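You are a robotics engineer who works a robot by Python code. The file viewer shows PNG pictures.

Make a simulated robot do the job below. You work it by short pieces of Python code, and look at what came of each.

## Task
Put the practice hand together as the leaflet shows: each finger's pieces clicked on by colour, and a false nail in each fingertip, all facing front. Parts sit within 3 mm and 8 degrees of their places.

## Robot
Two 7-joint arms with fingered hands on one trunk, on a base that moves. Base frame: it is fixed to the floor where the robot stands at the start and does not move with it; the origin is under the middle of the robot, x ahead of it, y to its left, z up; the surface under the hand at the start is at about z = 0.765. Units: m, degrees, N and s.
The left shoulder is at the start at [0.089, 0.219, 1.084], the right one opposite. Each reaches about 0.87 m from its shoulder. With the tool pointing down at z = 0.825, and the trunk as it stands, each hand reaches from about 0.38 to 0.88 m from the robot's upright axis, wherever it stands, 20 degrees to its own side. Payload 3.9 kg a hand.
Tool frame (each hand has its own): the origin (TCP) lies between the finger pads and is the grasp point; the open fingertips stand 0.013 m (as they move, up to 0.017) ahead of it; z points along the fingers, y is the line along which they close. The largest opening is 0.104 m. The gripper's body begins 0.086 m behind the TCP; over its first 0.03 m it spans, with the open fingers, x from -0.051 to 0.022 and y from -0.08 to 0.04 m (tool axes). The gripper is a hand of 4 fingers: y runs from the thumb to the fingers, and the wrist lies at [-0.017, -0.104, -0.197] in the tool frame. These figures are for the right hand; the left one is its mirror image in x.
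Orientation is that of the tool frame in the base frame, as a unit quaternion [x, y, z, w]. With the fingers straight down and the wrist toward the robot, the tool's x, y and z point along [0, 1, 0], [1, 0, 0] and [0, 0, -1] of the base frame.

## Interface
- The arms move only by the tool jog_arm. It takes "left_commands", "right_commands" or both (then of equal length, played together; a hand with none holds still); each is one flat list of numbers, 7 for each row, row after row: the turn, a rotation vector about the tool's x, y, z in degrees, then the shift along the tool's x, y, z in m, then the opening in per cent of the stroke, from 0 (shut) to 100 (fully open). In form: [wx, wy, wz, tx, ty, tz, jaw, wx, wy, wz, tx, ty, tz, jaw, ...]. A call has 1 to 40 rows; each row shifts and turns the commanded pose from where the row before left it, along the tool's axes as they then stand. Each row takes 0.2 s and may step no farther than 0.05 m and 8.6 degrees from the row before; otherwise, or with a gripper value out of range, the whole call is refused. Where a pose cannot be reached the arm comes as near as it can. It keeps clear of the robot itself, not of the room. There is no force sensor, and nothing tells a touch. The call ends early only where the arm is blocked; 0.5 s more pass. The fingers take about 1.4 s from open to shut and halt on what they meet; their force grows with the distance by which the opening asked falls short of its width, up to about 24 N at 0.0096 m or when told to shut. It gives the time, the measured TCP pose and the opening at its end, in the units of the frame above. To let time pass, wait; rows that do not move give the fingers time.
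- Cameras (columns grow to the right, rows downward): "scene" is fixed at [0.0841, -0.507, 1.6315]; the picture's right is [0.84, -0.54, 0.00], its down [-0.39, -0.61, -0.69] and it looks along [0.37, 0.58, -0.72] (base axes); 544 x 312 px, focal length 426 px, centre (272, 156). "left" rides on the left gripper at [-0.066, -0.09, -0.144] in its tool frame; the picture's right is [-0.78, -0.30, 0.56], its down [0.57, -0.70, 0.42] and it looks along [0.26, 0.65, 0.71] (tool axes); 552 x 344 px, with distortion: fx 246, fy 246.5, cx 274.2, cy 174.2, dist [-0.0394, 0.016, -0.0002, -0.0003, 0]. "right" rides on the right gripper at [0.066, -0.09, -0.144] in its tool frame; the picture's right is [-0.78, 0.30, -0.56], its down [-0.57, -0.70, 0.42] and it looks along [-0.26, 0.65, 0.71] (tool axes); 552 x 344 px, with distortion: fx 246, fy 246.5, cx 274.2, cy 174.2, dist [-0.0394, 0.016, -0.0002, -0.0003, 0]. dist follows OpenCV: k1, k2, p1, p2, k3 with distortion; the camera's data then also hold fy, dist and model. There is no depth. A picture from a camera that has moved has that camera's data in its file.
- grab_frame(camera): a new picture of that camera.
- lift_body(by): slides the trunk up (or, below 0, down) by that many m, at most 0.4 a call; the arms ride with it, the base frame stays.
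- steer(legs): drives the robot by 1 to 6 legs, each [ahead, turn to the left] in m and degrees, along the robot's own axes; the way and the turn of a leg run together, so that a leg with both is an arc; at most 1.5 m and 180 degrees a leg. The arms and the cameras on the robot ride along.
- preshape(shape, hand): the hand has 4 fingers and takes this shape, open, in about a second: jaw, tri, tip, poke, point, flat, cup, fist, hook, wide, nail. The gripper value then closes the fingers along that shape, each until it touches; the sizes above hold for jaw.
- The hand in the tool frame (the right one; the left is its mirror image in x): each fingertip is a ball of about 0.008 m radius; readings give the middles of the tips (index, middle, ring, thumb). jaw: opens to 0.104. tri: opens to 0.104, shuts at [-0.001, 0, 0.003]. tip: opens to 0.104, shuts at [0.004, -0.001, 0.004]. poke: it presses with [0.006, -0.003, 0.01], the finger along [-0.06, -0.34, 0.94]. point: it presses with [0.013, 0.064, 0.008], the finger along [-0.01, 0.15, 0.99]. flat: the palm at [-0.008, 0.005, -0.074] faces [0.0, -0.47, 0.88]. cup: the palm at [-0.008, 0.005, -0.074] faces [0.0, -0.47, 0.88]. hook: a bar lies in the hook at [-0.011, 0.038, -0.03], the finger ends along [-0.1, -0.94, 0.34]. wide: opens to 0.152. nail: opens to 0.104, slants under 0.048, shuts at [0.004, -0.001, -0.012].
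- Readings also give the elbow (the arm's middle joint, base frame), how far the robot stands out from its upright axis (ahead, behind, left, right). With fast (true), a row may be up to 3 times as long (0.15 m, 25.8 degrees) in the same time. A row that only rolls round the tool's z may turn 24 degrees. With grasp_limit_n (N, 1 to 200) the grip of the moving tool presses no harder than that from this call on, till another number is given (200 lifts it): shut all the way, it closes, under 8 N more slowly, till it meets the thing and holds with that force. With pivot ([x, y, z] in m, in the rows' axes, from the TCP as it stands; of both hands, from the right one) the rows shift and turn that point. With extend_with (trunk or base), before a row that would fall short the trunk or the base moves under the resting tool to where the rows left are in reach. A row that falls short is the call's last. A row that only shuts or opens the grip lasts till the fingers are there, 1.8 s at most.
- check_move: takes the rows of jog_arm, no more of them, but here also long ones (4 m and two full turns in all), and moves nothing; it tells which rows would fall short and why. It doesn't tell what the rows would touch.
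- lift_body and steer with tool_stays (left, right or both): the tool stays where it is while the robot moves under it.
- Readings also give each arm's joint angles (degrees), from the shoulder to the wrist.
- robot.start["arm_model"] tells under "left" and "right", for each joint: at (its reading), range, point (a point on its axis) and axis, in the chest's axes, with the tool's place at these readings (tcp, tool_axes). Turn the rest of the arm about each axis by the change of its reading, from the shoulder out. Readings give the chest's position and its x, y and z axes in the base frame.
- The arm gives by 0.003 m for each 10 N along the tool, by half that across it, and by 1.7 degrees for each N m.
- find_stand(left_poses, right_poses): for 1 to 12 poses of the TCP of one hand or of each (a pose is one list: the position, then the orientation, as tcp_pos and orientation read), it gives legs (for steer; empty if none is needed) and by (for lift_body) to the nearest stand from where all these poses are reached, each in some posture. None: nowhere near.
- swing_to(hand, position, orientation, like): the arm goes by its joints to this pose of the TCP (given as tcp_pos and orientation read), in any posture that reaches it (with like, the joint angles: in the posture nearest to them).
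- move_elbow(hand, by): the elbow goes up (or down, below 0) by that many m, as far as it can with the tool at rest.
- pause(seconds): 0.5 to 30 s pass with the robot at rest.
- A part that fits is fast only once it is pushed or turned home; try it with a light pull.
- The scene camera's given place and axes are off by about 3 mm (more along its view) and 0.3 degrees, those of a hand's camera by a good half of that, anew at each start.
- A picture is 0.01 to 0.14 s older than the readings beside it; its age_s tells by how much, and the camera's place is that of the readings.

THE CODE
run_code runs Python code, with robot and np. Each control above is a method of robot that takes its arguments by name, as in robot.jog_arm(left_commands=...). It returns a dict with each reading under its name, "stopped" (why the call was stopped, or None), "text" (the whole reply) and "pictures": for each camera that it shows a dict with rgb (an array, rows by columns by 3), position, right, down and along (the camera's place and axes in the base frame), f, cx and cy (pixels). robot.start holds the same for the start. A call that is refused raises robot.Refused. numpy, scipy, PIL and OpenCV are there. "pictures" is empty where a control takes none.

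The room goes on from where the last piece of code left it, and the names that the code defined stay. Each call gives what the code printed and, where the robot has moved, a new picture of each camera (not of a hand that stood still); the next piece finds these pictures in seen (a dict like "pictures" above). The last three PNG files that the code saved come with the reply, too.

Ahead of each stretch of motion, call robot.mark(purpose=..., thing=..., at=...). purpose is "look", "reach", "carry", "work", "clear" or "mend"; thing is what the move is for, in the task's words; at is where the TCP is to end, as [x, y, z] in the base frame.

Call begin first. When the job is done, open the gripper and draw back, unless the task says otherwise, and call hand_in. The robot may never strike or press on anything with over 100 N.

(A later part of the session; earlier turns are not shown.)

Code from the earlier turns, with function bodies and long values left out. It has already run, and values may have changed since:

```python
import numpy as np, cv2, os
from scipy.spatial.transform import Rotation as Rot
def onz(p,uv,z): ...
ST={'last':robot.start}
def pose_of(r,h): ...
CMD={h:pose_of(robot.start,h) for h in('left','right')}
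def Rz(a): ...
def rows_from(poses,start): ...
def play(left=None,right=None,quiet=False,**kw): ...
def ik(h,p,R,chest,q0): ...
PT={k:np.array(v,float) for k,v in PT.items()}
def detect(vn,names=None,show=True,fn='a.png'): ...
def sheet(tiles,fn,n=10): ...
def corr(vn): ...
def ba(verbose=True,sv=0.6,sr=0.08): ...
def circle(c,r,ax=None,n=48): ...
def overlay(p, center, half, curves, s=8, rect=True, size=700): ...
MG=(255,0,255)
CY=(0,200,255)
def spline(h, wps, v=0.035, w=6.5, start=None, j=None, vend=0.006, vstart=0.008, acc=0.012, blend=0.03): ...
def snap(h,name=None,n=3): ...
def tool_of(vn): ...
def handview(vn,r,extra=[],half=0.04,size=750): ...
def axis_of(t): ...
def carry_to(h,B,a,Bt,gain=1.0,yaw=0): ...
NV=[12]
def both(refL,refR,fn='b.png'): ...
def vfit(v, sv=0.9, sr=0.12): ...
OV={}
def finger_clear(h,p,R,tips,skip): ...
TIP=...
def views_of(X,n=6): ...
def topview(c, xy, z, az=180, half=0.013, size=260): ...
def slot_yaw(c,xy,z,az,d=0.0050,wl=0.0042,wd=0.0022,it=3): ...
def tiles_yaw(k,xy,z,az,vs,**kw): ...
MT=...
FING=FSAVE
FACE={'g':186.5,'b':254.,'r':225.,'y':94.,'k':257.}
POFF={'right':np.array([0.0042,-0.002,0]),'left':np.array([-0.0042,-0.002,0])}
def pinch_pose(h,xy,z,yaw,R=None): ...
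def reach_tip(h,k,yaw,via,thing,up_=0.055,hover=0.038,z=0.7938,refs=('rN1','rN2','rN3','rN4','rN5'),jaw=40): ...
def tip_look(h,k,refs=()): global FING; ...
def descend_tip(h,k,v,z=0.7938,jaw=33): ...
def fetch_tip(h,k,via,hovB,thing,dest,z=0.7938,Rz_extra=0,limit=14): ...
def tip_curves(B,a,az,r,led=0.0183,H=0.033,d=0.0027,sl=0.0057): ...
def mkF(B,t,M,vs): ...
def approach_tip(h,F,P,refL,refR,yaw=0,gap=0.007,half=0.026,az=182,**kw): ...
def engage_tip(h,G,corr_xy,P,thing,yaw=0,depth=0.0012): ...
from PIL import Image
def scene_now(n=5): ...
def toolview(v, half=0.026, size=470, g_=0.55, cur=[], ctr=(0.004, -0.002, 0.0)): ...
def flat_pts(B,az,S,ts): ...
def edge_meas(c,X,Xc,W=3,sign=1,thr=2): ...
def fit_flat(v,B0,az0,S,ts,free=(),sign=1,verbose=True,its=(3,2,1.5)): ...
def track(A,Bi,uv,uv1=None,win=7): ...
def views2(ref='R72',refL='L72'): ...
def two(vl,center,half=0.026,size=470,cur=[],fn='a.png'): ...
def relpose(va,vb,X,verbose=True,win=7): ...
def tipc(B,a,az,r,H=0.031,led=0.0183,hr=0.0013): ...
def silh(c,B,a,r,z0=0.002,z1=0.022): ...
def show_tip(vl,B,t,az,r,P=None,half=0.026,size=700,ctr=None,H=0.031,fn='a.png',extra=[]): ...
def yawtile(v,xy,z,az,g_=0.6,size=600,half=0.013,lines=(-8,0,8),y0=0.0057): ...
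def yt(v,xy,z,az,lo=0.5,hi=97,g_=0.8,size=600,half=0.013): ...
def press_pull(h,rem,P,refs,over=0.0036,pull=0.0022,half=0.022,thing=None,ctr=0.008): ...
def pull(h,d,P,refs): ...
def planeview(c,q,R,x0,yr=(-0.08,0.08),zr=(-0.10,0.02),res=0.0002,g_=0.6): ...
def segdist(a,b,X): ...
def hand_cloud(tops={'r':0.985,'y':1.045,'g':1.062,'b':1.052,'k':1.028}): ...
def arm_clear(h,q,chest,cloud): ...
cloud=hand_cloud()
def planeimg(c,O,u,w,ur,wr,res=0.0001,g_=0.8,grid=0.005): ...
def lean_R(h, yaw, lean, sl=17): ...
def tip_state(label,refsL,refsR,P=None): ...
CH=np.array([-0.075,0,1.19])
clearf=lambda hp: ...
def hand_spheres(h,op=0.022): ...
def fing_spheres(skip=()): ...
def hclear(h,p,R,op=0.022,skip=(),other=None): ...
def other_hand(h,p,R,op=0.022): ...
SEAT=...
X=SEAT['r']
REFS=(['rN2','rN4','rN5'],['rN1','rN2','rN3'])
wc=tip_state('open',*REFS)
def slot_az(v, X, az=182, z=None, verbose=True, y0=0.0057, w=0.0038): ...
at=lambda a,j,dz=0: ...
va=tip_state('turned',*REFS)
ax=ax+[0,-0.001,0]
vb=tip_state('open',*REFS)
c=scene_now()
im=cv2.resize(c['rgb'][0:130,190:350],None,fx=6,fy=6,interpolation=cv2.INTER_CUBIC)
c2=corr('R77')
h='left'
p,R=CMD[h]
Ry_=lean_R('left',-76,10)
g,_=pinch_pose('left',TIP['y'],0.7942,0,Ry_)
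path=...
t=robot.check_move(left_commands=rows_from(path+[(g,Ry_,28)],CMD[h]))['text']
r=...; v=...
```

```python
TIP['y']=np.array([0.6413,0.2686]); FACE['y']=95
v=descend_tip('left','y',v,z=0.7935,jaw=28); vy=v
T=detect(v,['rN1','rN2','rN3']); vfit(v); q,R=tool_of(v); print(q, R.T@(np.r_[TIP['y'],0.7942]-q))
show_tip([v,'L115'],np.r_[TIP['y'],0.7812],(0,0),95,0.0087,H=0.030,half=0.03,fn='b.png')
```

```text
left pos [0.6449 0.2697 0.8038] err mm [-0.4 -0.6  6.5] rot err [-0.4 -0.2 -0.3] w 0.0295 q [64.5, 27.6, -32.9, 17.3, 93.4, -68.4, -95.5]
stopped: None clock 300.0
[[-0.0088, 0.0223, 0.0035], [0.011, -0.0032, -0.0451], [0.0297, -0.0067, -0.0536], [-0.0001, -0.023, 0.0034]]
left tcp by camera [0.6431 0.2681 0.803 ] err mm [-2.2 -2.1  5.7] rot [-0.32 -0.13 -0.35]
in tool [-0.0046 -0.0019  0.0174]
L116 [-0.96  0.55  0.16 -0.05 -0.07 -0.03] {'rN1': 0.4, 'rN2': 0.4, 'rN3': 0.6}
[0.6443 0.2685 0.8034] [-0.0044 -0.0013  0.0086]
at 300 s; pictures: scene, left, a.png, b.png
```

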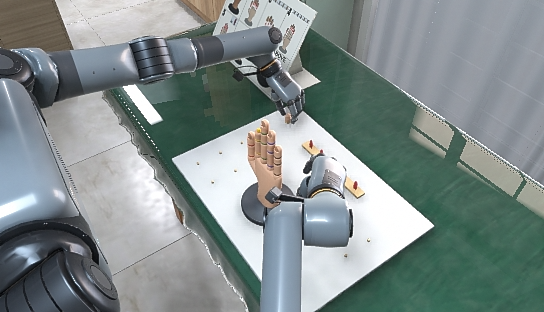

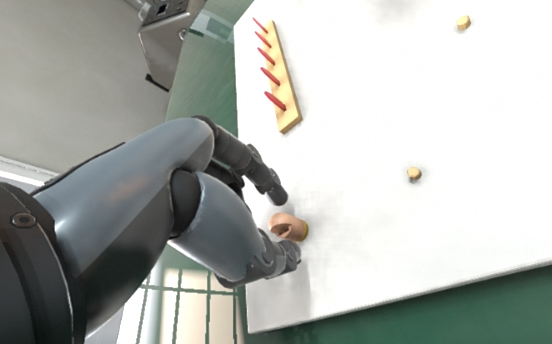

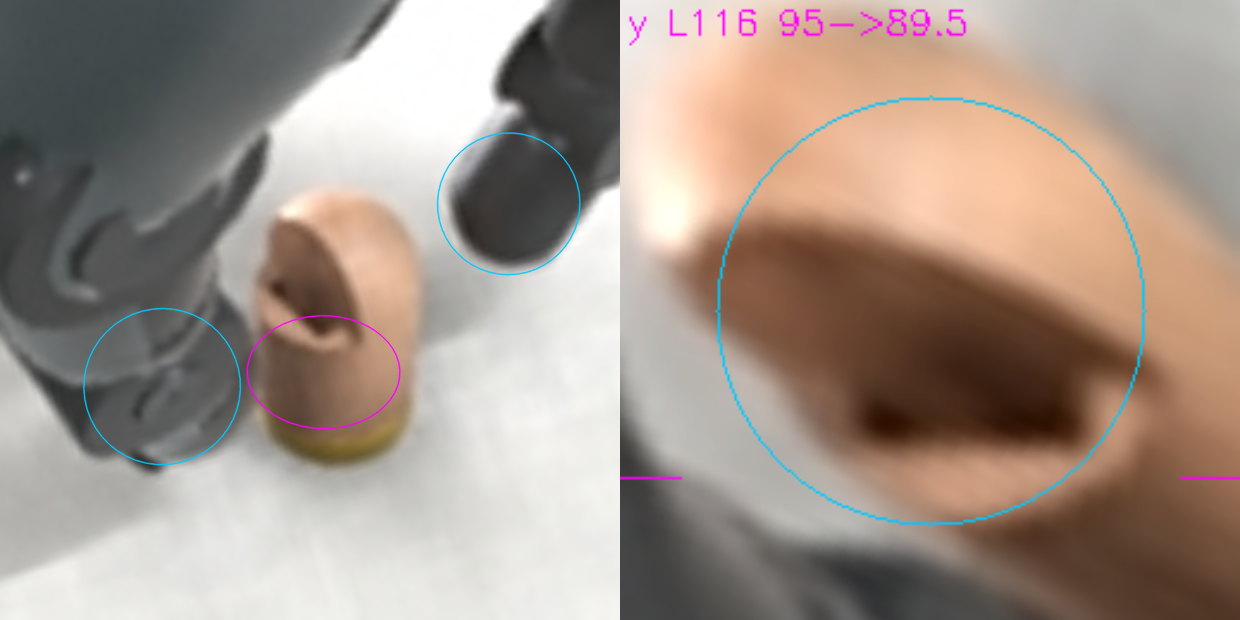

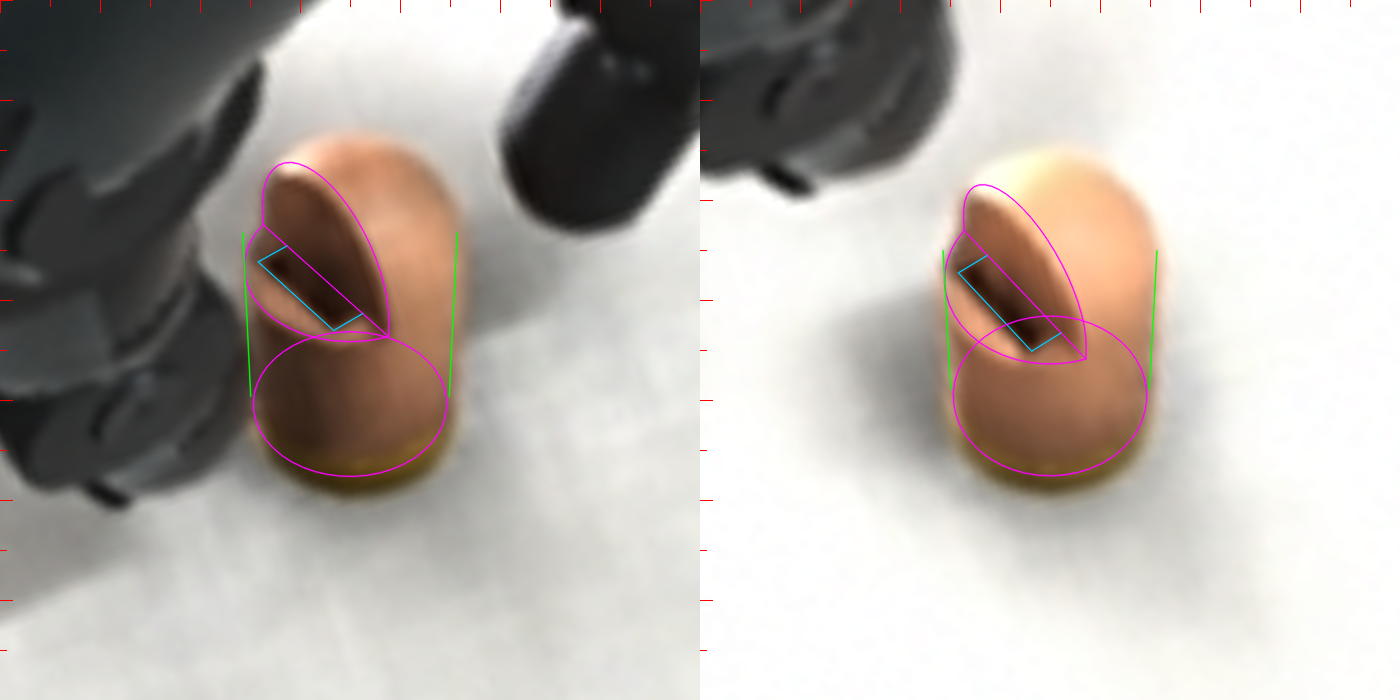

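```python
h='left'; p,R=CMD[h]; pc=p+R@(POFF[h]+[0,0,0.003]); R2=lean_R('left',-76,15); p2=pc+[-0.0005,0.0003,0]-R2@(POFF[h]+[0,0,0.003])
P=PT['yM2'].copy(); FING['y']=(P[:2].copy(),0.0094,0.999)
Rp=Rz(90)@R2; gp,_=pinch_pose('left',P,1.0+0.0125,0,Rp); print('clear at place',hclear('left',gp,Rp,op=0.014,skip=('y',)),hclear('left',gp,Rp,op=0.022,skip=('y',)))
t=robot.check_move(left_commands=rows_from([(p2,R2,28)],CMD[h]))['text']; print(t[:300])
r=play(left=[(p2,R2,27),(p2,R2,26)])
NV[0]+=1; v='L%d'%NV[0]; snap('left',v); T=detect(v,['rN1','rN2','rN3']); vfit(v); q,R=tool_of(v); print(q, R.T@(np.r_[TIP['y'],0.7942]-q)); vy=v
show_tip([v],np.r_[TIP['y'],0.7812],(0,0),95,0.0090,H=0.030,half=0.03,fn='b.png')
```

```text
clear at place 0.00981583607697537 0.012913124478021306
every row is in reach
left fingertips at the last pose, as now bent (base frame): [[0.641, 0.244, 0.8], [0.641, 0.274, 0.85], [0.656, 0.283, 0.863], [0.639, 0.29, 0.8]]
left pos [0.6427 0.2688 0.8044] err mm [-1.7 -1.8  6.8] rot err [-0.3 -0.1 -0.4] w 0.027 q [50.6, 35.7, -30.5, 44.8, 90.5, -63.4, -86.0]
stopped: None clock 301.1
left tcp by camera [0.6408 0.2698 0.8038] err mm [-3.6 -0.8  6.3] rot [-0.32 -0.03 -0.3 ]
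L117 [-1.46  0.72  0.22 -0.06 -0.09 -0.03] {'rN1': 0.4, 'rN2': 0.5, 'rN3': 0.7}
[0.6424 0.2703 0.8047] [-0.0041  0.0005  0.0099]
at 301 s; pictures: scene, left, b.png
```

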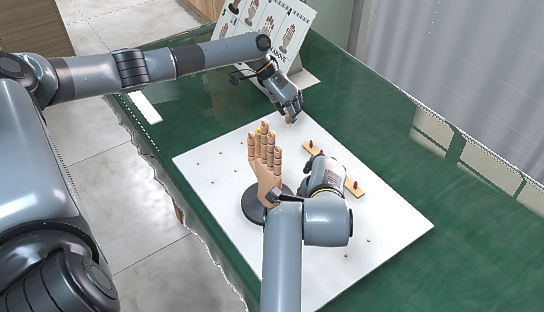

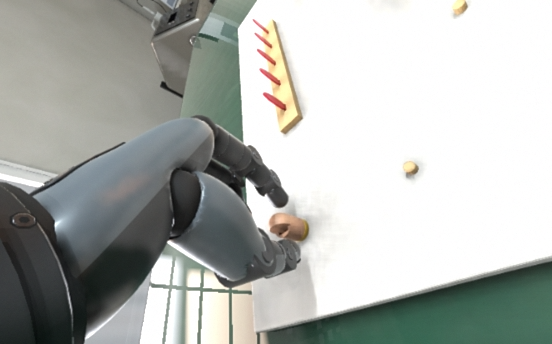

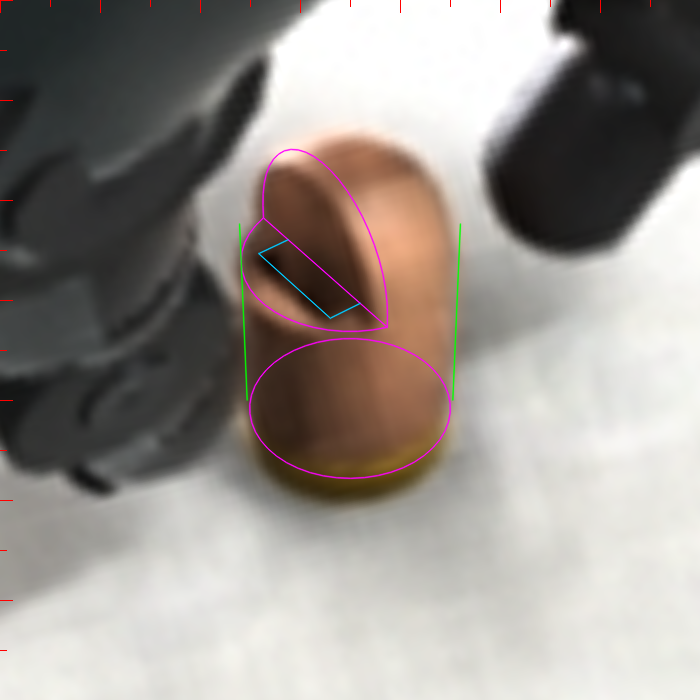

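```python
h='left'; CMD[h]=(CMD[h][0]+[-0.0015,0,0.0055],CMD[h][1]); p,Rc=CMD[h]
Xy=np.array([0.6412,0.2689,0.7940]); dq=Xy-R@np.array([-0.0046,-0.0012,0.003])-q; print(dq)
r=play(left=[(p+dq*0.6,Rc,26),(p+dq,Rc,24),(p+dq,Rc,24)])
NV[0]+=1; vy='L%d'%NV[0]; snap('left',vy); T=detect(vy,['rN1','rN2','rN3']); vfit(vy); q,R=tool_of(vy); print(q, R.T@(Xy-q))
Bt_y=R.T@(np.r_[Xy[:2],0.7812]-q)
assert abs((R.T@(Xy-q))[2]-0.003)<0.002
TIP['y']=(CMD[h][0]+CMD[h][1]@Bt_y)[:2]; FACE['y']=95-4
r=fetch_tip(h,'y',[((0.60,0.25,0.95),0.25),((0.47,0.13,1.06),0.85)],P+[0.0,0.001,0.021],'yellow fingertip',P-[0,0,0.003],limit=12)
vs=both(['yM2','rN3','rN4','rN5'],['rN1','rN2','rN3']); print(tool_of(vs[0])[0])
q,R=tool_of(vs[0]); B=q+R@Bt_y; print(B-P)
show_tip(vs,B,(0,0),182,0.0090,P,H=0.030,ctr=B+[0,0,0.002],half=0.032)
```

```text
[ 0.0026 -0.0013 -0.0066]
left pos [0.6456 0.2645 0.7985] err mm [ 0.1 -4.7  2. ] rot err [-0.3  0.  -0.4] w 0.0216 q [51.7, 34.3, -30.5, 41.8, 90.6, -63.2, -87.6]
stopped: None clock 302.1
left tcp by camera [0.645  0.2662 0.7975] err mm [-0.5 -3.   1. ] rot [-0.28 -0.11 -0.22]
L118 [-0.39  0.1   0.   -0.01 -0.03 -0.02] {'rN1': 0.2, 'rN2': 0.2, 'rN3': 0.5}
[0.6454 0.2663 0.7978] [-0.0042 -0.0038  0.0025]
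left pos [0.6456 0.2645 0.7985] err mm [ 0.1 -4.7  2. ] rot err [-0.3 -0.1 -0.4] w 0.0099 q [51.7, 34.3, -30.5, 41.8, 90.6, -63.2, -87.6]
stopped: None clock 303.4
[[-0.0077, 0.0127, 0.0038], [0.0103, -0.0036, -0.052], [0.0293, -0.0069, -0.0609], [0.0017, -0.0146, 0.0028]]
hand yaw 14.6 [0.4295 0.083  1.0392]
left pos [0.4286 0.0826 1.0393] err mm [-0.9 -0.4  0.1] rot err [-0.4 -0.1 -0.3] w 0.0111 q [71.0, 49.3, -66.1, 129.6, 45.8, -114.9, 93.3]
stopped: None clock 308.3
[[-0.0077, 0.0127, 0.0038], [0.011, -0.0022, -0.0571], [0.0302, -0.0036, -0.0635], [-0.0006, -0.0162, 0.0026]]
left tcp by camera [0.4288 0.084  1.0397] err mm [-0.7  1.   0.5] rot [-0.44 -0.05 -0.36]
right tcp by camera [ 0.4476 -0.0733  0.9686] err mm [-0.1 -2.8  0.4] rot [-0.05  0.09 -0.04]
L119 [ 0.6  -0.06 -0.53  0.04  0.09 -0.02] {'yM2': 0.0, 'rN3': 0.4, 'rN4': 0.4, 'rN5': 0.6}
R119 [-0.04 -0.61  0.05  0.09 -0.01  0.01] {'rN1': 0.5, 'rN2': 0.5, 'rN3': 0.4}
[0.4286 0.0831 1.0394]
[-0.0009  0.0009  0.02  ]
at 308 s; pictures: scene, left, b.png, a.png
```

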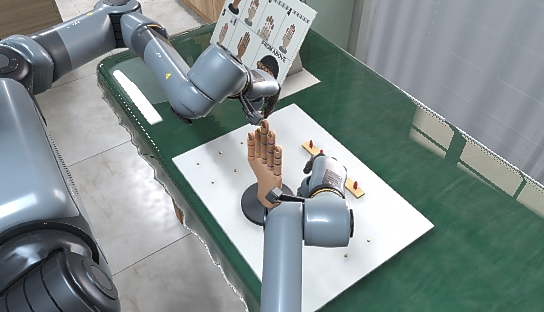

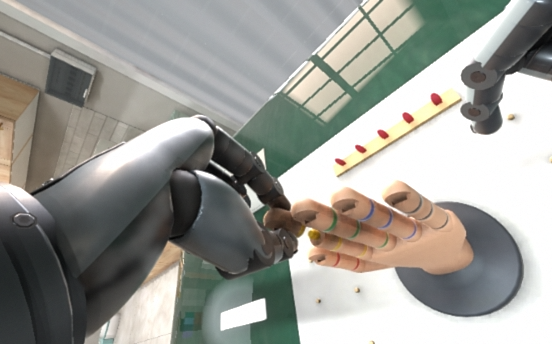

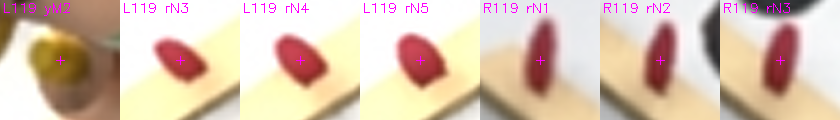

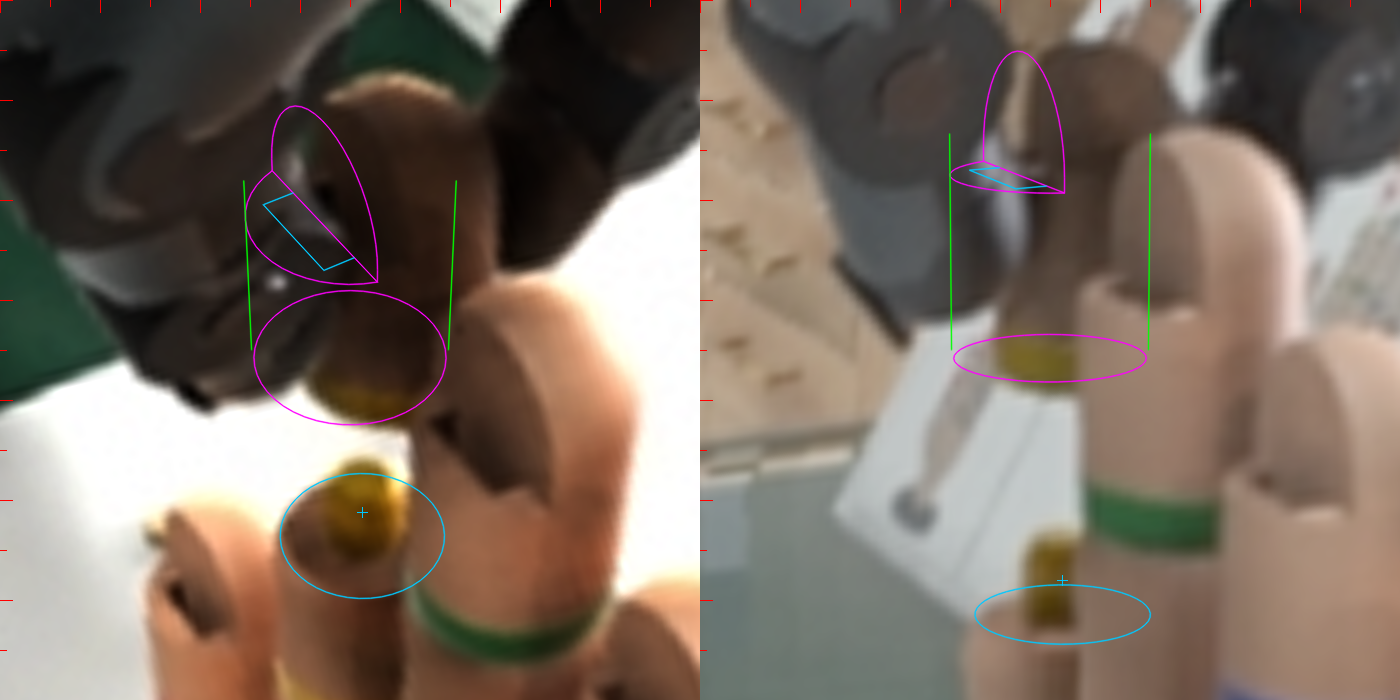

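```python
def show_tip(vl,B,t,az,r,P=None,half=0.026,size=700,ctr=None,H=0.031,fn='a.png',extra=[],gam=None,draw=True):
    a=axis_of(np.array(t,float)); ims=[]; B=np.array(B)
    for i,v in enumerate(vl):
        c=dict(corr(v)); g_=gam[i] if gam else (0.75 if v[0]=='R' else 1.5); c['rgb']=(255*(c['rgb']/255.)**g_).astype(np.uint8)
        cur=(tipc(B,a,az,r,H)+silh(c,B,a,r) if draw else [])+extra
        if P is not None: cur+=[(P,CY),(circle(P-[0,0,0.0033],r-0.0008),CY)]
        cc=B+[0,0,0.008] if ctr is None else ctr
        im=overlay(c,cc,half,cur,size=size); OV[v]=(np.array(cc),half,size)
        for t_ in range(0,size,50):
            cv2.line(im,(t_,0),(t_,6 if t_%100 else 12),(255,0,0),1); cv2.line(im,(0,t_),(6 if t_%100 else 12,t_),(255,0,0),1)
        ims.append(im)
    sheet(ims,fn,len(ims))
By=P+np.array([0.0028,0.0002,0.0211])
show_tip(vs,By,(0,0),182,0.0090,P,H=0.030,ctr=By+[0,0,0.010],half=0.024,gam=(0.6,0.6))
show_tip(vs,By,(0,0),182,0.0090,None,H=0.030,ctr=By+[0,0,0.010],half=0.024,gam=(0.6,0.6),draw=False,fn='b.png')
```

```text
at 308 s; pictures: a.png, b.png
```

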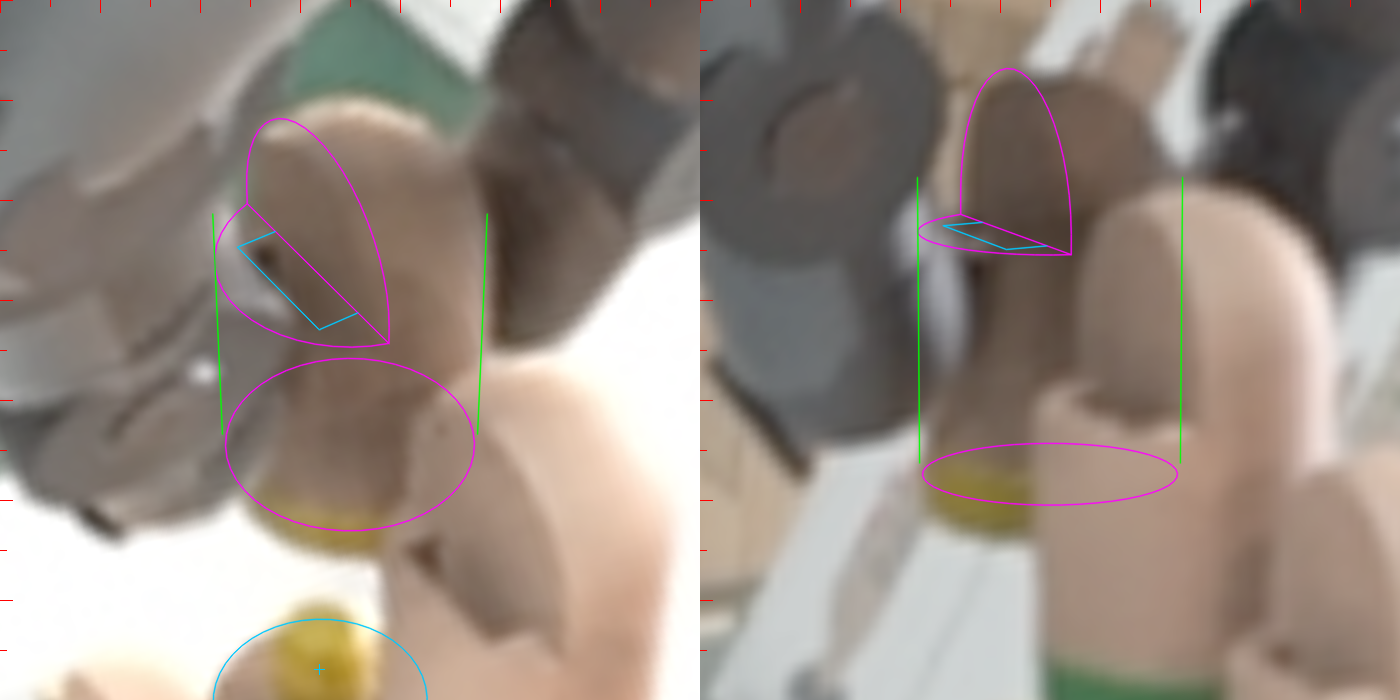

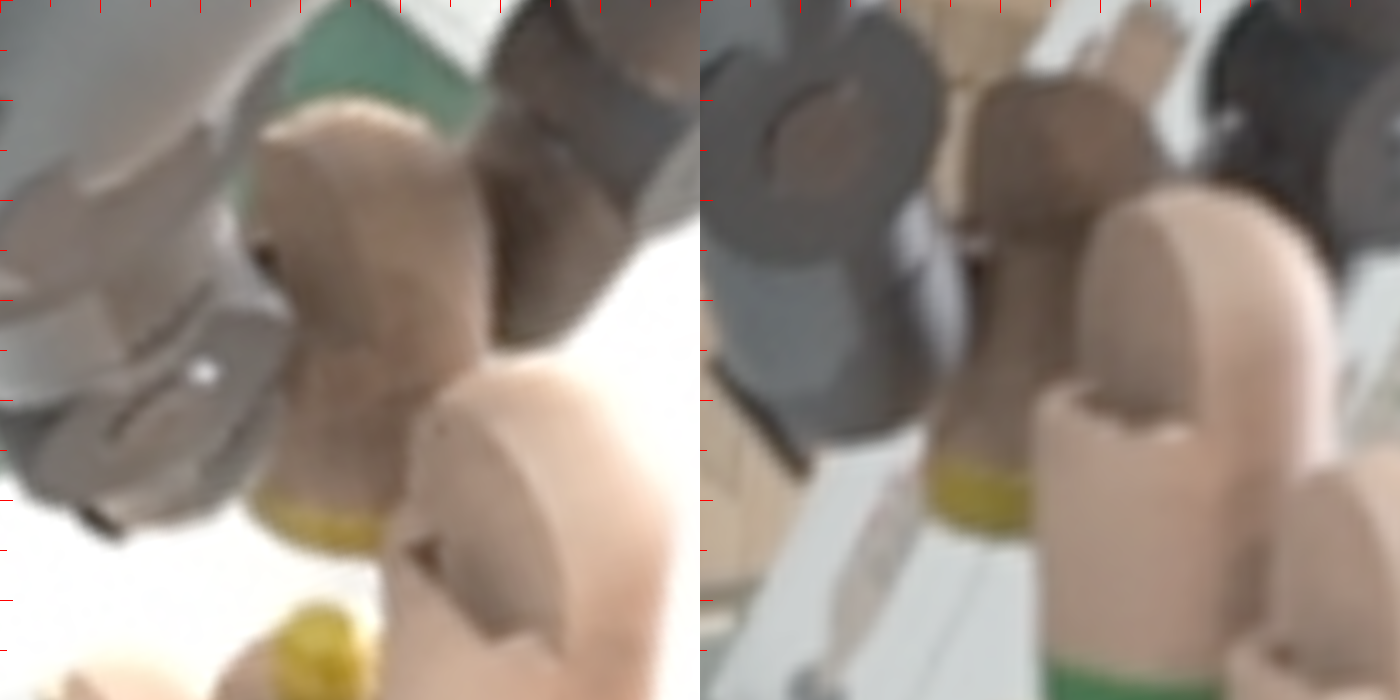

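```python
h='left'; M=dict(MT['y']); By=P+np.array([0.0031,0.0001,0.0196])
p,R=carry_to(h,By,np.array([0,0,1.]),P+[0,0,0.0075],yaw=5.5); mid=p.copy(); mid[2]=CMD[h][0][2]-0.006
path=spline(h,[(mid,R,0),(p,R,0)],v=0.02,vend=0.004,acc=0.006,blend=0.006)
t=robot.check_move(left_commands=rows_from(path+[(p-[0,0,0.014],R,0)],CMD[h]))['text']; print(t[:300])
if 'every row' in t:
    robot.mark(purpose='carry',thing='yellow fingertip',at=(p-[0,0,0.010]).tolist())
    r=play(left=path); print(r['left_fingertips'])
    REFS=(['rN2','rN3','rN4','rN5'],['rN1','rN2','rN3']); v0=vs; vs=both(*REFS)
    q,R=tool_of(vs[0]); q0,R0=tool_of(v0[0]); B=q+R@(R0.T@(By-q0)); print(q,B-P)
    print(hclear('left',q-[0,0,0.0105],R,op=0.014,skip=('y',)))
    show_tip(vs,B+[0,0,0.0015],(0,0),182,0.009,P,H=0.030,ctr=P+[0,0,0.014],half=0.024,gam=(0.6,0.6))
    show_tip(vs,B+[0,0,0.0015],(0,0),182,0.009,None,H=0.030,ctr=P+[0,0,0.014],half=0.024,gam=(0.6,0.6),draw=False,fn='b.png')
```

```text
every row is in reach
left fingertips at the last pose, as now bent (base frame): [[0.44, 0.08, 1.01], [0.42, 0.077, 1.073], [0.411, 0.092, 1.084], [0.41, 0.076, 1.011]]
left pos [0.4247 0.0815 1.029 ] err mm [-1.2 -1.3  1.9] rot err [-0.6 -0.3 -0.2] w 0.0115 q [78.9, 50.6, -74.8, 129.1, 52.6, -112.8, 104.0]
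stopped: None clock 309.9
[[-0.0077, 0.0127, 0.0038], [0.0113, -0.0022, -0.0561], [0.0301, -0.0032, -0.063], [0.0014, -0.0151, 0.0033]]
left tcp by camera [0.4248 0.082  1.0286] err mm [-1.1 -0.9  1.6] rot [-0.48 -0.24 -0.25]
right tcp by camera [ 0.4475 -0.0732  0.9685] err mm [-0.1 -2.7  0.3] rot [-0.04  0.1  -0.05]
L120 [ 0.19  0.38 -0.03 -0.04  0.02  0.03] {'rN2': 0.3, 'rN3': 0.1, 'rN4': 0.2, 'rN5': 0.3}
R120 [-0.14 -0.55  0.04  0.08 -0.02  0.01] {'rN1': 0.4, 'rN2': 0.5, 'rN3': 0.4}
[0.4243 0.082  1.0283] [-0.0006 -0.0008  0.0085]
0.010565657723607768
at 310 s; pictures: scene, left, a.png, b.png
```

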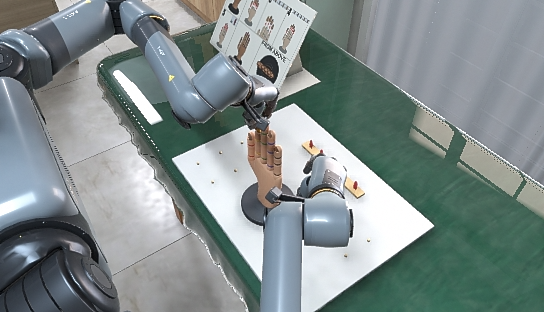

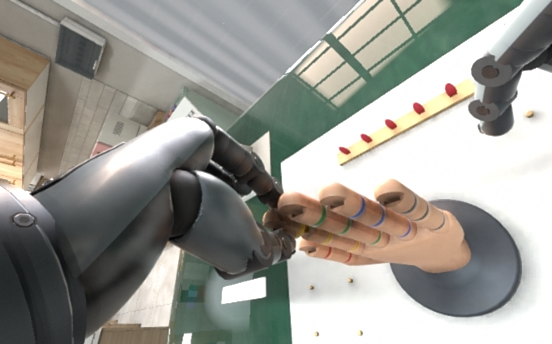

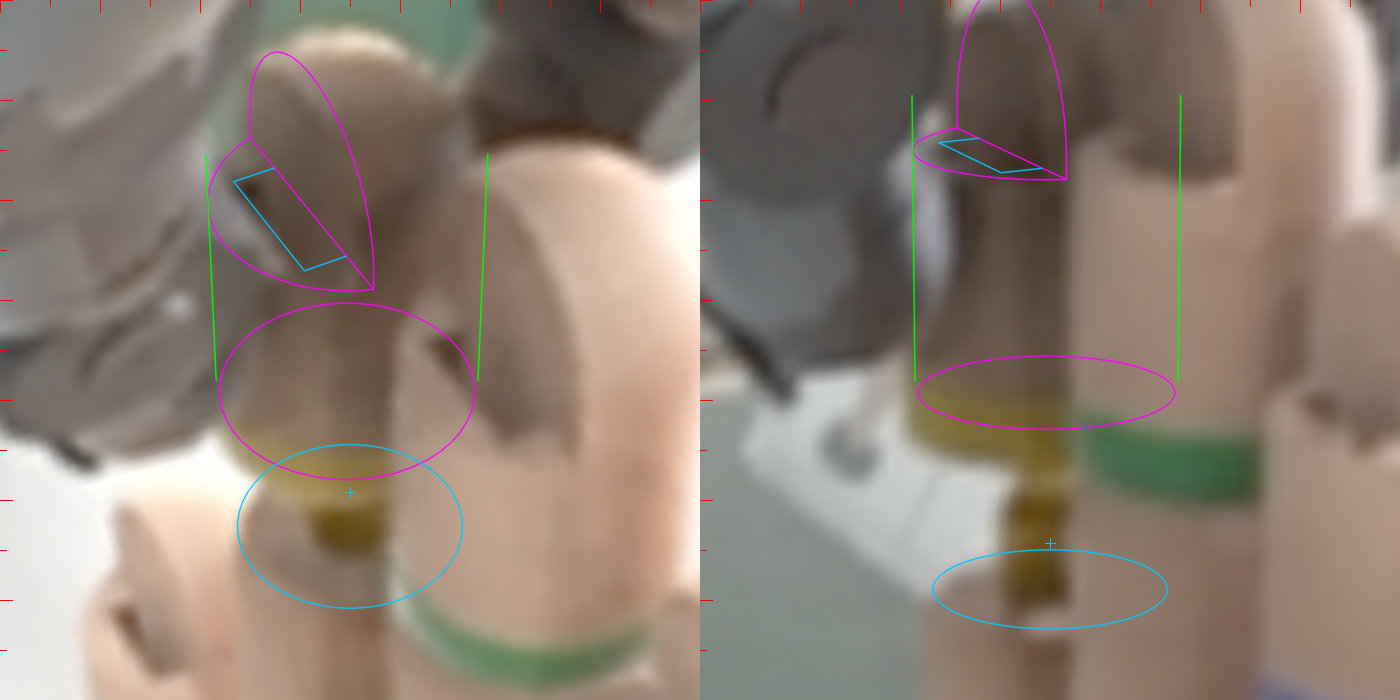

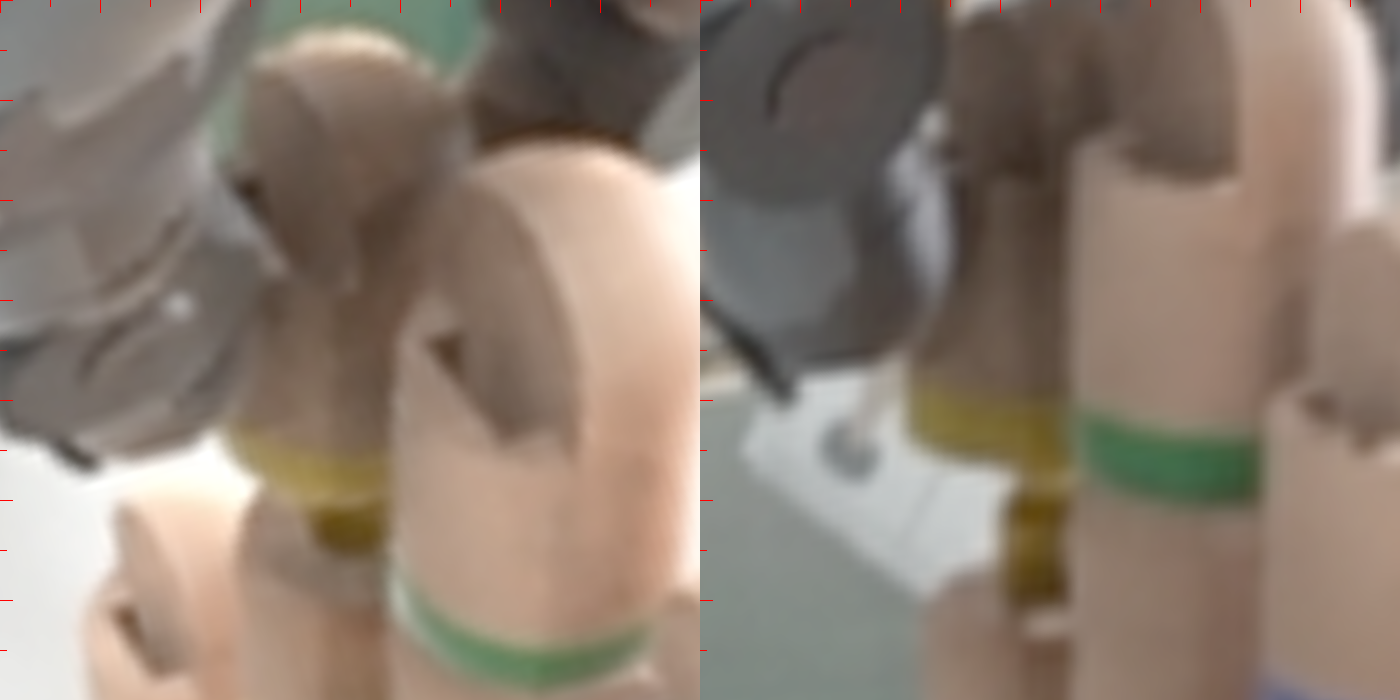

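```python
G=mkF(P+np.array([-0.0011,-0.0005,0.0080]),(0,0),M,vs)
ok=engage_tip(h,G,(0.0011,0.0005),P,'yellow fingertip',depth=0.0005)
w1=tip_state('engaged',*REFS,P)
def two(vl,center,half=0.026,size=470,cur=[],fn='a.png',gam=0.65):
    ims=[]
    for v in vl:
        c=dict(corr(v)); g_=gam if np.isscalar(gam) else gam[v[0]]
        c['rgb']=(255*(c['rgb']/255.)**g_).astype(np.uint8)
        ims.append(overlay(c,center,half,cur,size=size))
    sheet(ims,fn,min(4,len(ims)))
two([vs[0],w1[0],vs[1],w1[1]],P+[0,0,0.010],half=0.024)
```

```text
left pos [0.4267 0.0829 1.0209] err mm [-0.3 -0.4  1.3] rot err [-0.4 -0.2 -0.3] w 0.0121 q [87.4, 52.9, -83.2, 129.5, 57.3, -106.5, 108.1]
stopped: None clock 311.2
give mm 1.1 before 1.8
engaged ('L121', 'R121') [array([0.4248, 0.0822, 1.0206]), array([ 0.4475, -0.0726,  0.9691])]
at 311 s; pictures: scene, left, a.png
```

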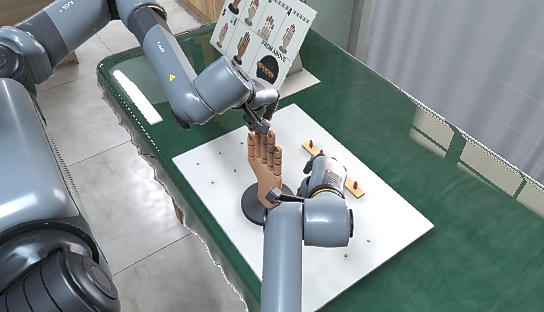

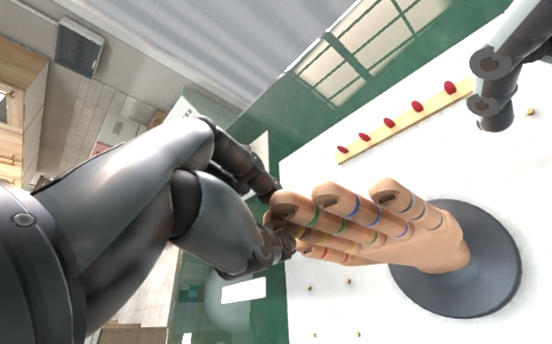

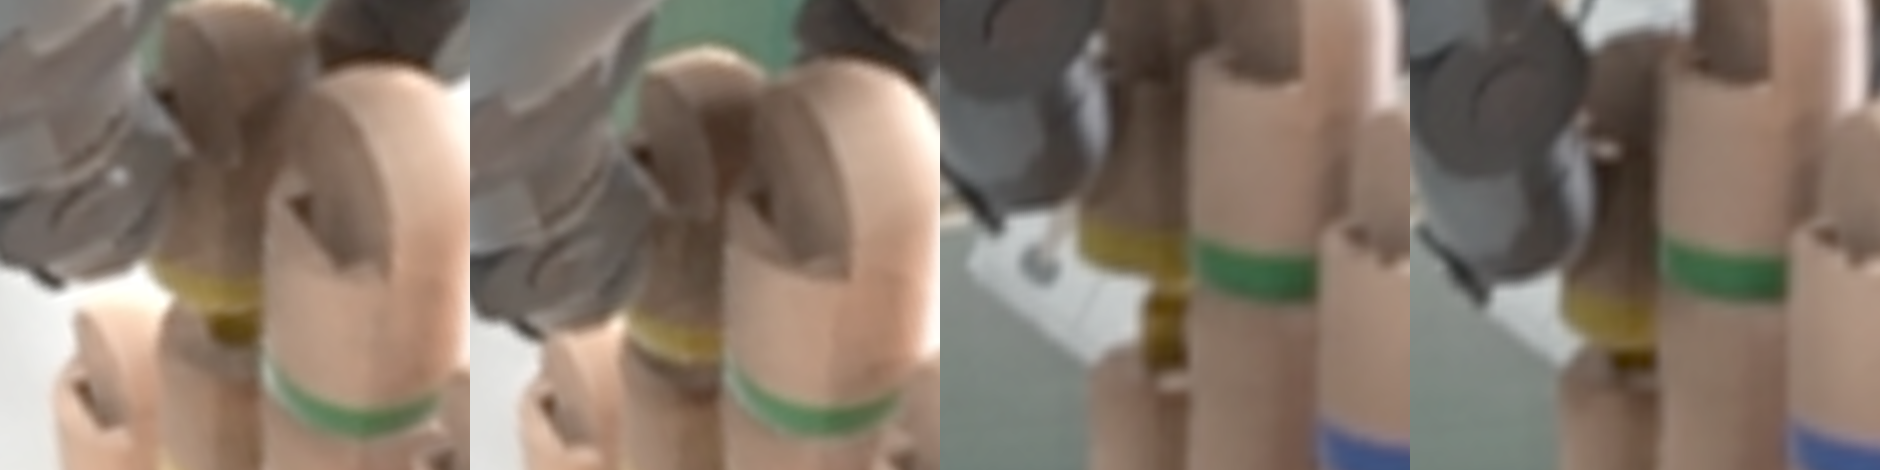

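```python
wa,p2=press_pull(h,0.0042,P,REFS)
give=0.5*(tool_of(wa[0])[0][2]+ST['last']['left_tcp_pos'][2])-p2[2]-0.001; print('give',give)
if 0.002<give<0.0055:
    wb=pull(h,give+0.0024,P,REFS); two([wa[0],wb[0],wa[1],wb[1]],P+[0,0,0.010],half=0.024)
else: two([w1[0],wa[0],w1[1],wa[1]],P+[0,0,0.010],half=0.024)
```

```text
left pos [0.4264 0.0822 1.0157] err mm [-0.6 -1.1  3.9] rot err [-0.6 -0.4 -0. ] w 0.0121 q [90.5, 53.3, -86.8, 129.6, 58.5, -103.9, 109.8]
stopped: None clock 312.5
[[-0.008, 0.0122, 0.004], [0.0106, -0.0019, -0.0571], [0.0296, -0.0042, -0.0637], [0.0012, -0.015, 0.003]]
pressed ('L122', 'R122') [array([0.4255, 0.0821, 1.0156]), array([ 0.4473, -0.0724,  0.9692])]
give 0.002917681706476106
left pos [0.4275 0.0833 1.018 ] err mm [ 0.5 -0.   0.9] rot err [-0.4 -0.  -0.2] w 0.01 q [90.6, 53.5, -86.4, 129.7, 58.9, -104.1, 109.4]
stopped: None clock 313.6
pulled ('L123', 'R123') [array([0.4253, 0.0836, 1.017 ]), array([ 0.448 , -0.0725,  0.969 ])]
at 314 s; pictures: scene, left, a.png
```

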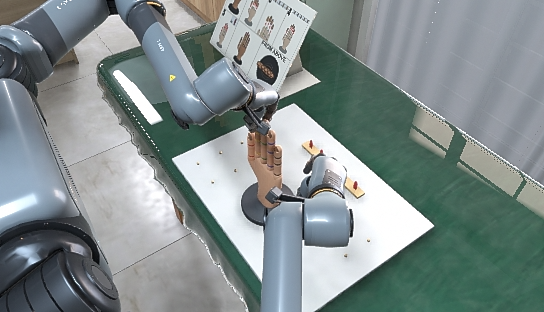

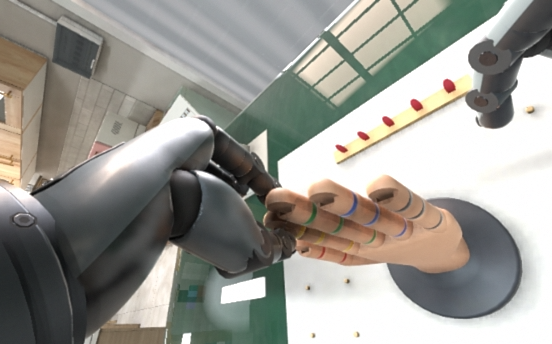

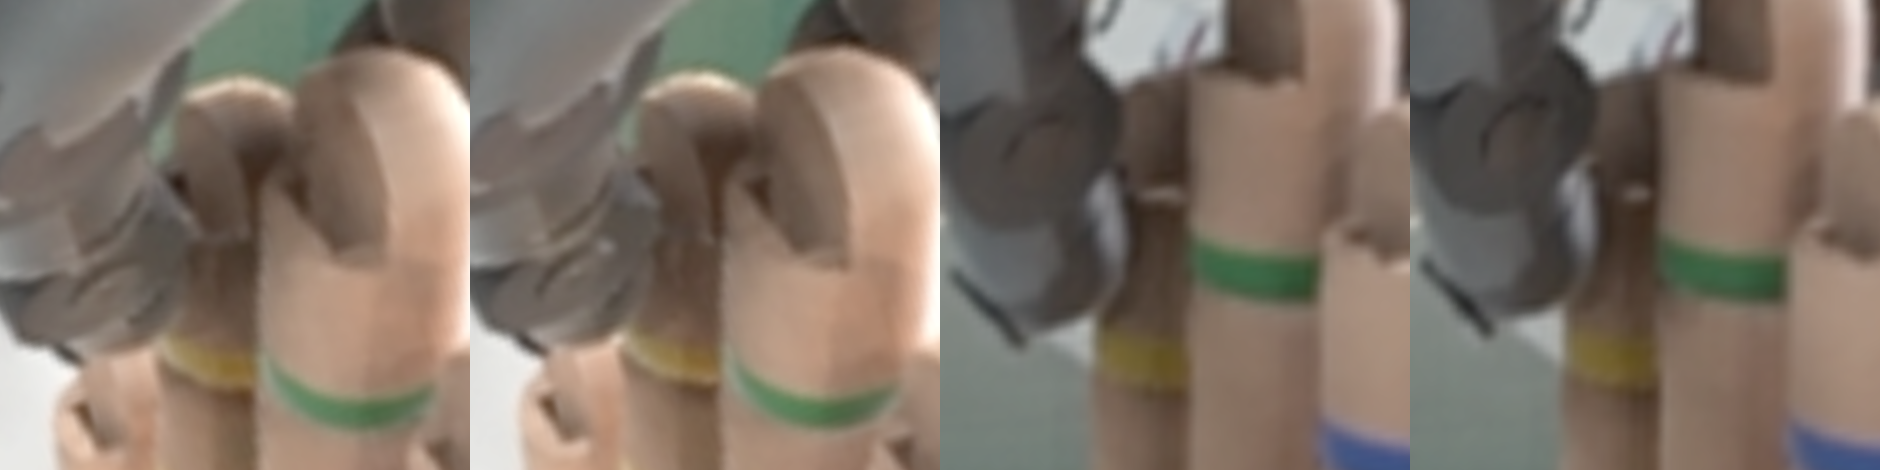

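```python
FING['y']=(PT['yM2'][:2].copy(),0.0094,1.031)
ba(False,sv=0.9,sr=0.12); print({k:PT[k].round(4) for k in PT if k[1]=='N' or k[1:]=='M2' or k=='rL2'})
def nail_R(h,lean,az=2.1,sl=20):
    sg=1 if h=='right' else -1
    return lean_R(h,az-sg*sl,lean,sl)
NOFF={'left':np.array([-0.0036,-0.001,0.005]),'right':np.array([0.0036,-0.001,0.005])}
def nail_pose(h,X,R): return np.array(X)-R@NOFF[h]
h='left'; p,R=CMD[h]; Rn=nail_R(h,-8); g=nail_pose(h,np.r_[PT['rN1'][:2],0.810],Rn); print(g)
path=[(p,R,20)]+spline(h,[(p+[0,0.006,0.042],R,24),(np.array([0.52,0.14,1.04]),nail_R(h,0),24),(np.array([0.62,0.142,0.93]),Rn,22),(g+[0,0,0.035],Rn,20)],start=(p,R),j=20,vstart=0.004,acc=0.008,blend=0.025)
print([round(hclear('left',a[0],a[1],op=0.018,skip=('y',) if i<4 else ())*1000) for i,a in enumerate(path)])
print([round(hclear('left',a[0],a[1],other=other_hand('right',*CMD['right']))*1000) for a in path])
print(robot.check_move(left_commands=rows_from(path+[(g,Rn,18)],CMD[h]))['text'][:300])
for nm,X in (('n1',np.r_[PT['rN1'][:2],0.810]),('n2',np.r_[PT['rN2'][:2],0.810]),('nr',SEAT['r']+[-0.0042,0,0.0183+0.021]),('nr+',SEAT['r']+[-0.0042,0,0.0183+0.045]),('ny',SEAT['y']+[-0.0042,0,0.0183+0.021]),('ny+',SEAT['y']+[-0.0042,0,0.0183+0.045])):
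    for ln in (0,-8,-15):
        Rr=nail_R(h,ln); pp=nail_pose(h,X,Rr); q,e,m=ik(h,pp,Rr,CH,np.array([60,45,-55,110,45,-100,90.])); cl,el=arm_clear(h,q,CH,cloud)
        print(nm,ln,q.round(),round(e,1),round(m),'arm',round(cl*1000),'hand',round(hclear(h,pp,Rr,op=0.007,skip=(nm[1],))*1000))
```

```text
{'rN1': array([0.6293, 0.1398, 0.7999]), 'rN2': array([0.6311, 0.0949, 0.7999]), 'rN3': array([0.633 , 0.0499, 0.7999]), 'rN4': array([0.6343, 0.0051, 0.8005]), 'rN5': array([ 0.6359, -0.0398,  0.8006]), 'rL2': array([0.4255, 0.1101, 0.9384]), 'kM2': array([0.4295, 0.0057, 0.9864]), 'bM2': array([0.4284, 0.0306, 1.0087]), 'gM2': array([0.4275, 0.0544, 1.0184]), 'yM2': array([0.4262, 0.0782, 1.0021])}
[0.6289 0.1441 0.8144]
[11, 12, 12, 15, 14, 19, 41, 64, 74, 87, 93, 97, 93, 84, 78, 75, 74, 73, 72]
[55, 57, 64, 76, 92, 117, 137, 151, 149, 142, 138, 136, 129, 121, 117, 115, 115, 114, 114]
every row is in reach
left fingertips at the last pose, as now bent (base frame): [[0.642, 0.139, 0.813], [0.622, 0.16, 0.872], [0.613, 0.177, 0.876], [0.614, 0.136, 0.814]]
n1 0 [ 53.  34. -65.  75.  26. -69.  82.] 0.0 46 arm 17 hand 57
n1 -8 [ 50.  37. -61.  77.  30. -63.  82.] 0.0 52 arm 34 hand 67
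n1 -15 [ 50.  41. -64.  79.  36. -56.  85.] 0.0 59 arm 51 hand 75
n2 0 [ 56.  28. -68.  70.  26. -70.  84.] 0.0 45 arm -4 hand 50
n2 -8 [ 52.  31. -63.  74.  28. -65.  84.] 0.0 50 arm 7 hand 52
n2 -15 [ 52.  35. -64.  76.  33. -59.  87.] 0.0 56 arm 21 hand 60
nr 0 [  60.   62.  -67.  136.   42. -100.  105.] 0.0 8 arm 4 hand 14
nr -8 [  41.   56.  -49.  137.   35. -100.   97.] 0.0 7 arm 12 hand 14
nr -15 [ 32.  53. -40. 138.  33. -97.  94.] 0.0 6 arm 20 hand 14
nr+ 0 [  64.   63.  -66.  137.   47. -100.  105.] 0.0 7 arm 21 hand 14
nr+ -8 [ 49.  62. -52. 138.  43. -98. 101.] 0.0 6 arm 29 hand 14
nr+ -15 [ 39.  59. -42. 139.  40. -96.  98.] 0.0 5 arm 35 hand 14
ny 0 [  74.   59.  -66.  135.   55. -104.  108.] 0.0 9 arm 42 hand 6
ny -8 [ 68.  63. -61. 137.  55. -97. 109.] 0.0 7 arm 46 hand 6
ny -15 [  48.   54.  -43.  137.   45. -103.  101.] 0.0 7 arm 49 hand 6
ny+ 0 [  78.   60.  -66.  135.   61. -104.  108.] 0.0 9 arm 64 hand 18
ny+ -8 [  67.   61.  -55.  137.   57. -101.  107.] 0.0 7 arm 68 hand 18
ny+ -15 [  56.   60.  -45.  138.   54. -100.  105.] 0.0 6 arm 70 hand 18
at 314 s; pictures: scene
```

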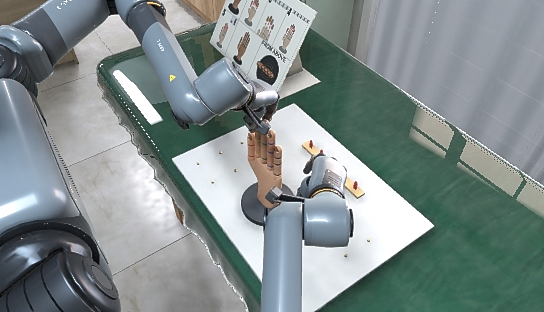

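```python
PT['kM2']=np.array([0.4291,0.0063,0.9856])
SEAT={'r':PT['rL2']-[0,0,0.0015],'y':PT['yM2']-[0,0,0.0015],'g':PT['gM2']-[0,0,0.0015],'b':PT['bM2']-[0,0.0003,0.0015],'k':PT['kM2']-[0,0,0.0005]}
robot.mark(purpose='reach',thing='false nail',at=g.tolist())
r=play(left=path); print(r['left_fingertips'],r['left_elbow'])
def real_clear(h,r):
    e=np.array(r[h+'_elbow']); p,R=pose_of(r,h) if False else (np.array(r[h+'_tcp_pos']),Rot.from_quat(r[h+'_orientation']).as_matrix())
    w=p+R@np.array([-0.017*(1 if h=='right' else -1),-0.104,-0.197]); Q,s=fing_spheres(); return (segdist(e,w,Q)-s).min()
print('forearm axis to fingers',real_clear('left',r))
vs=both(['rN1','rN2','rN3','rN4','rN5'],['rN2','rN3']); q,R=tool_of(vs[0]); print(q-CMD[h][0],R.T@(np.r_[PT['rN1'][:2],0.810]-q))
sheet([handview(vs[0],r,[(np.r_[PT['rN1'][:2],0.810],MG)],half=0.05,size=620),overlay(corr(vs[1]),np.r_[PT['rN1'][:2],0.83],0.05,[(np.r_[PT['rN1'][:2],0.810],MG)],size=620)],'a.png',2)
```

```text
left pos [0.6288 0.1432 0.8514] err mm [-0.1 -0.9  2. ] rot err [-0.3  0.1 -0.1] w 0.0205 q [72.3, 47.7, -90.6, 84.9, 47.4, -54.8, 97.0]
stopped: None clock 318.6
[[-0.0077, 0.0178, 0.0055], [0.0107, -0.0035, -0.0461], [0.03, -0.0068, -0.0543], [0.0001, -0.0201, 0.0031]] [0.264, 0.3575, 1.1585]
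forearm axis to fingers 0.11304124862263636
left tcp by camera [0.6264 0.1417 0.8521] err mm [-2.4 -2.4  2.6] rot [-0.44  0.15 -0.23]
right tcp by camera [ 0.4476 -0.073   0.9686] err mm [-0.1 -2.5  0.4] rot [-0.04  0.09 -0.05]
L124 [-0.59 -0.02  0.65  0.   -0.06 -0.  ] {'rN1': 0.3, 'rN2': 0.1, 'rN3': 0.4, 'rN4': 0.5}
R124 [-0.09 -0.29  0.03  0.04 -0.01  0.  ] {'rN2': 0.3, 'rN3': 0.4}
[-0.0021 -0.0015  0.0025] [0.0021 0.0035 0.0419]
at 319 s; pictures: scene, left, b.png, a.png
```

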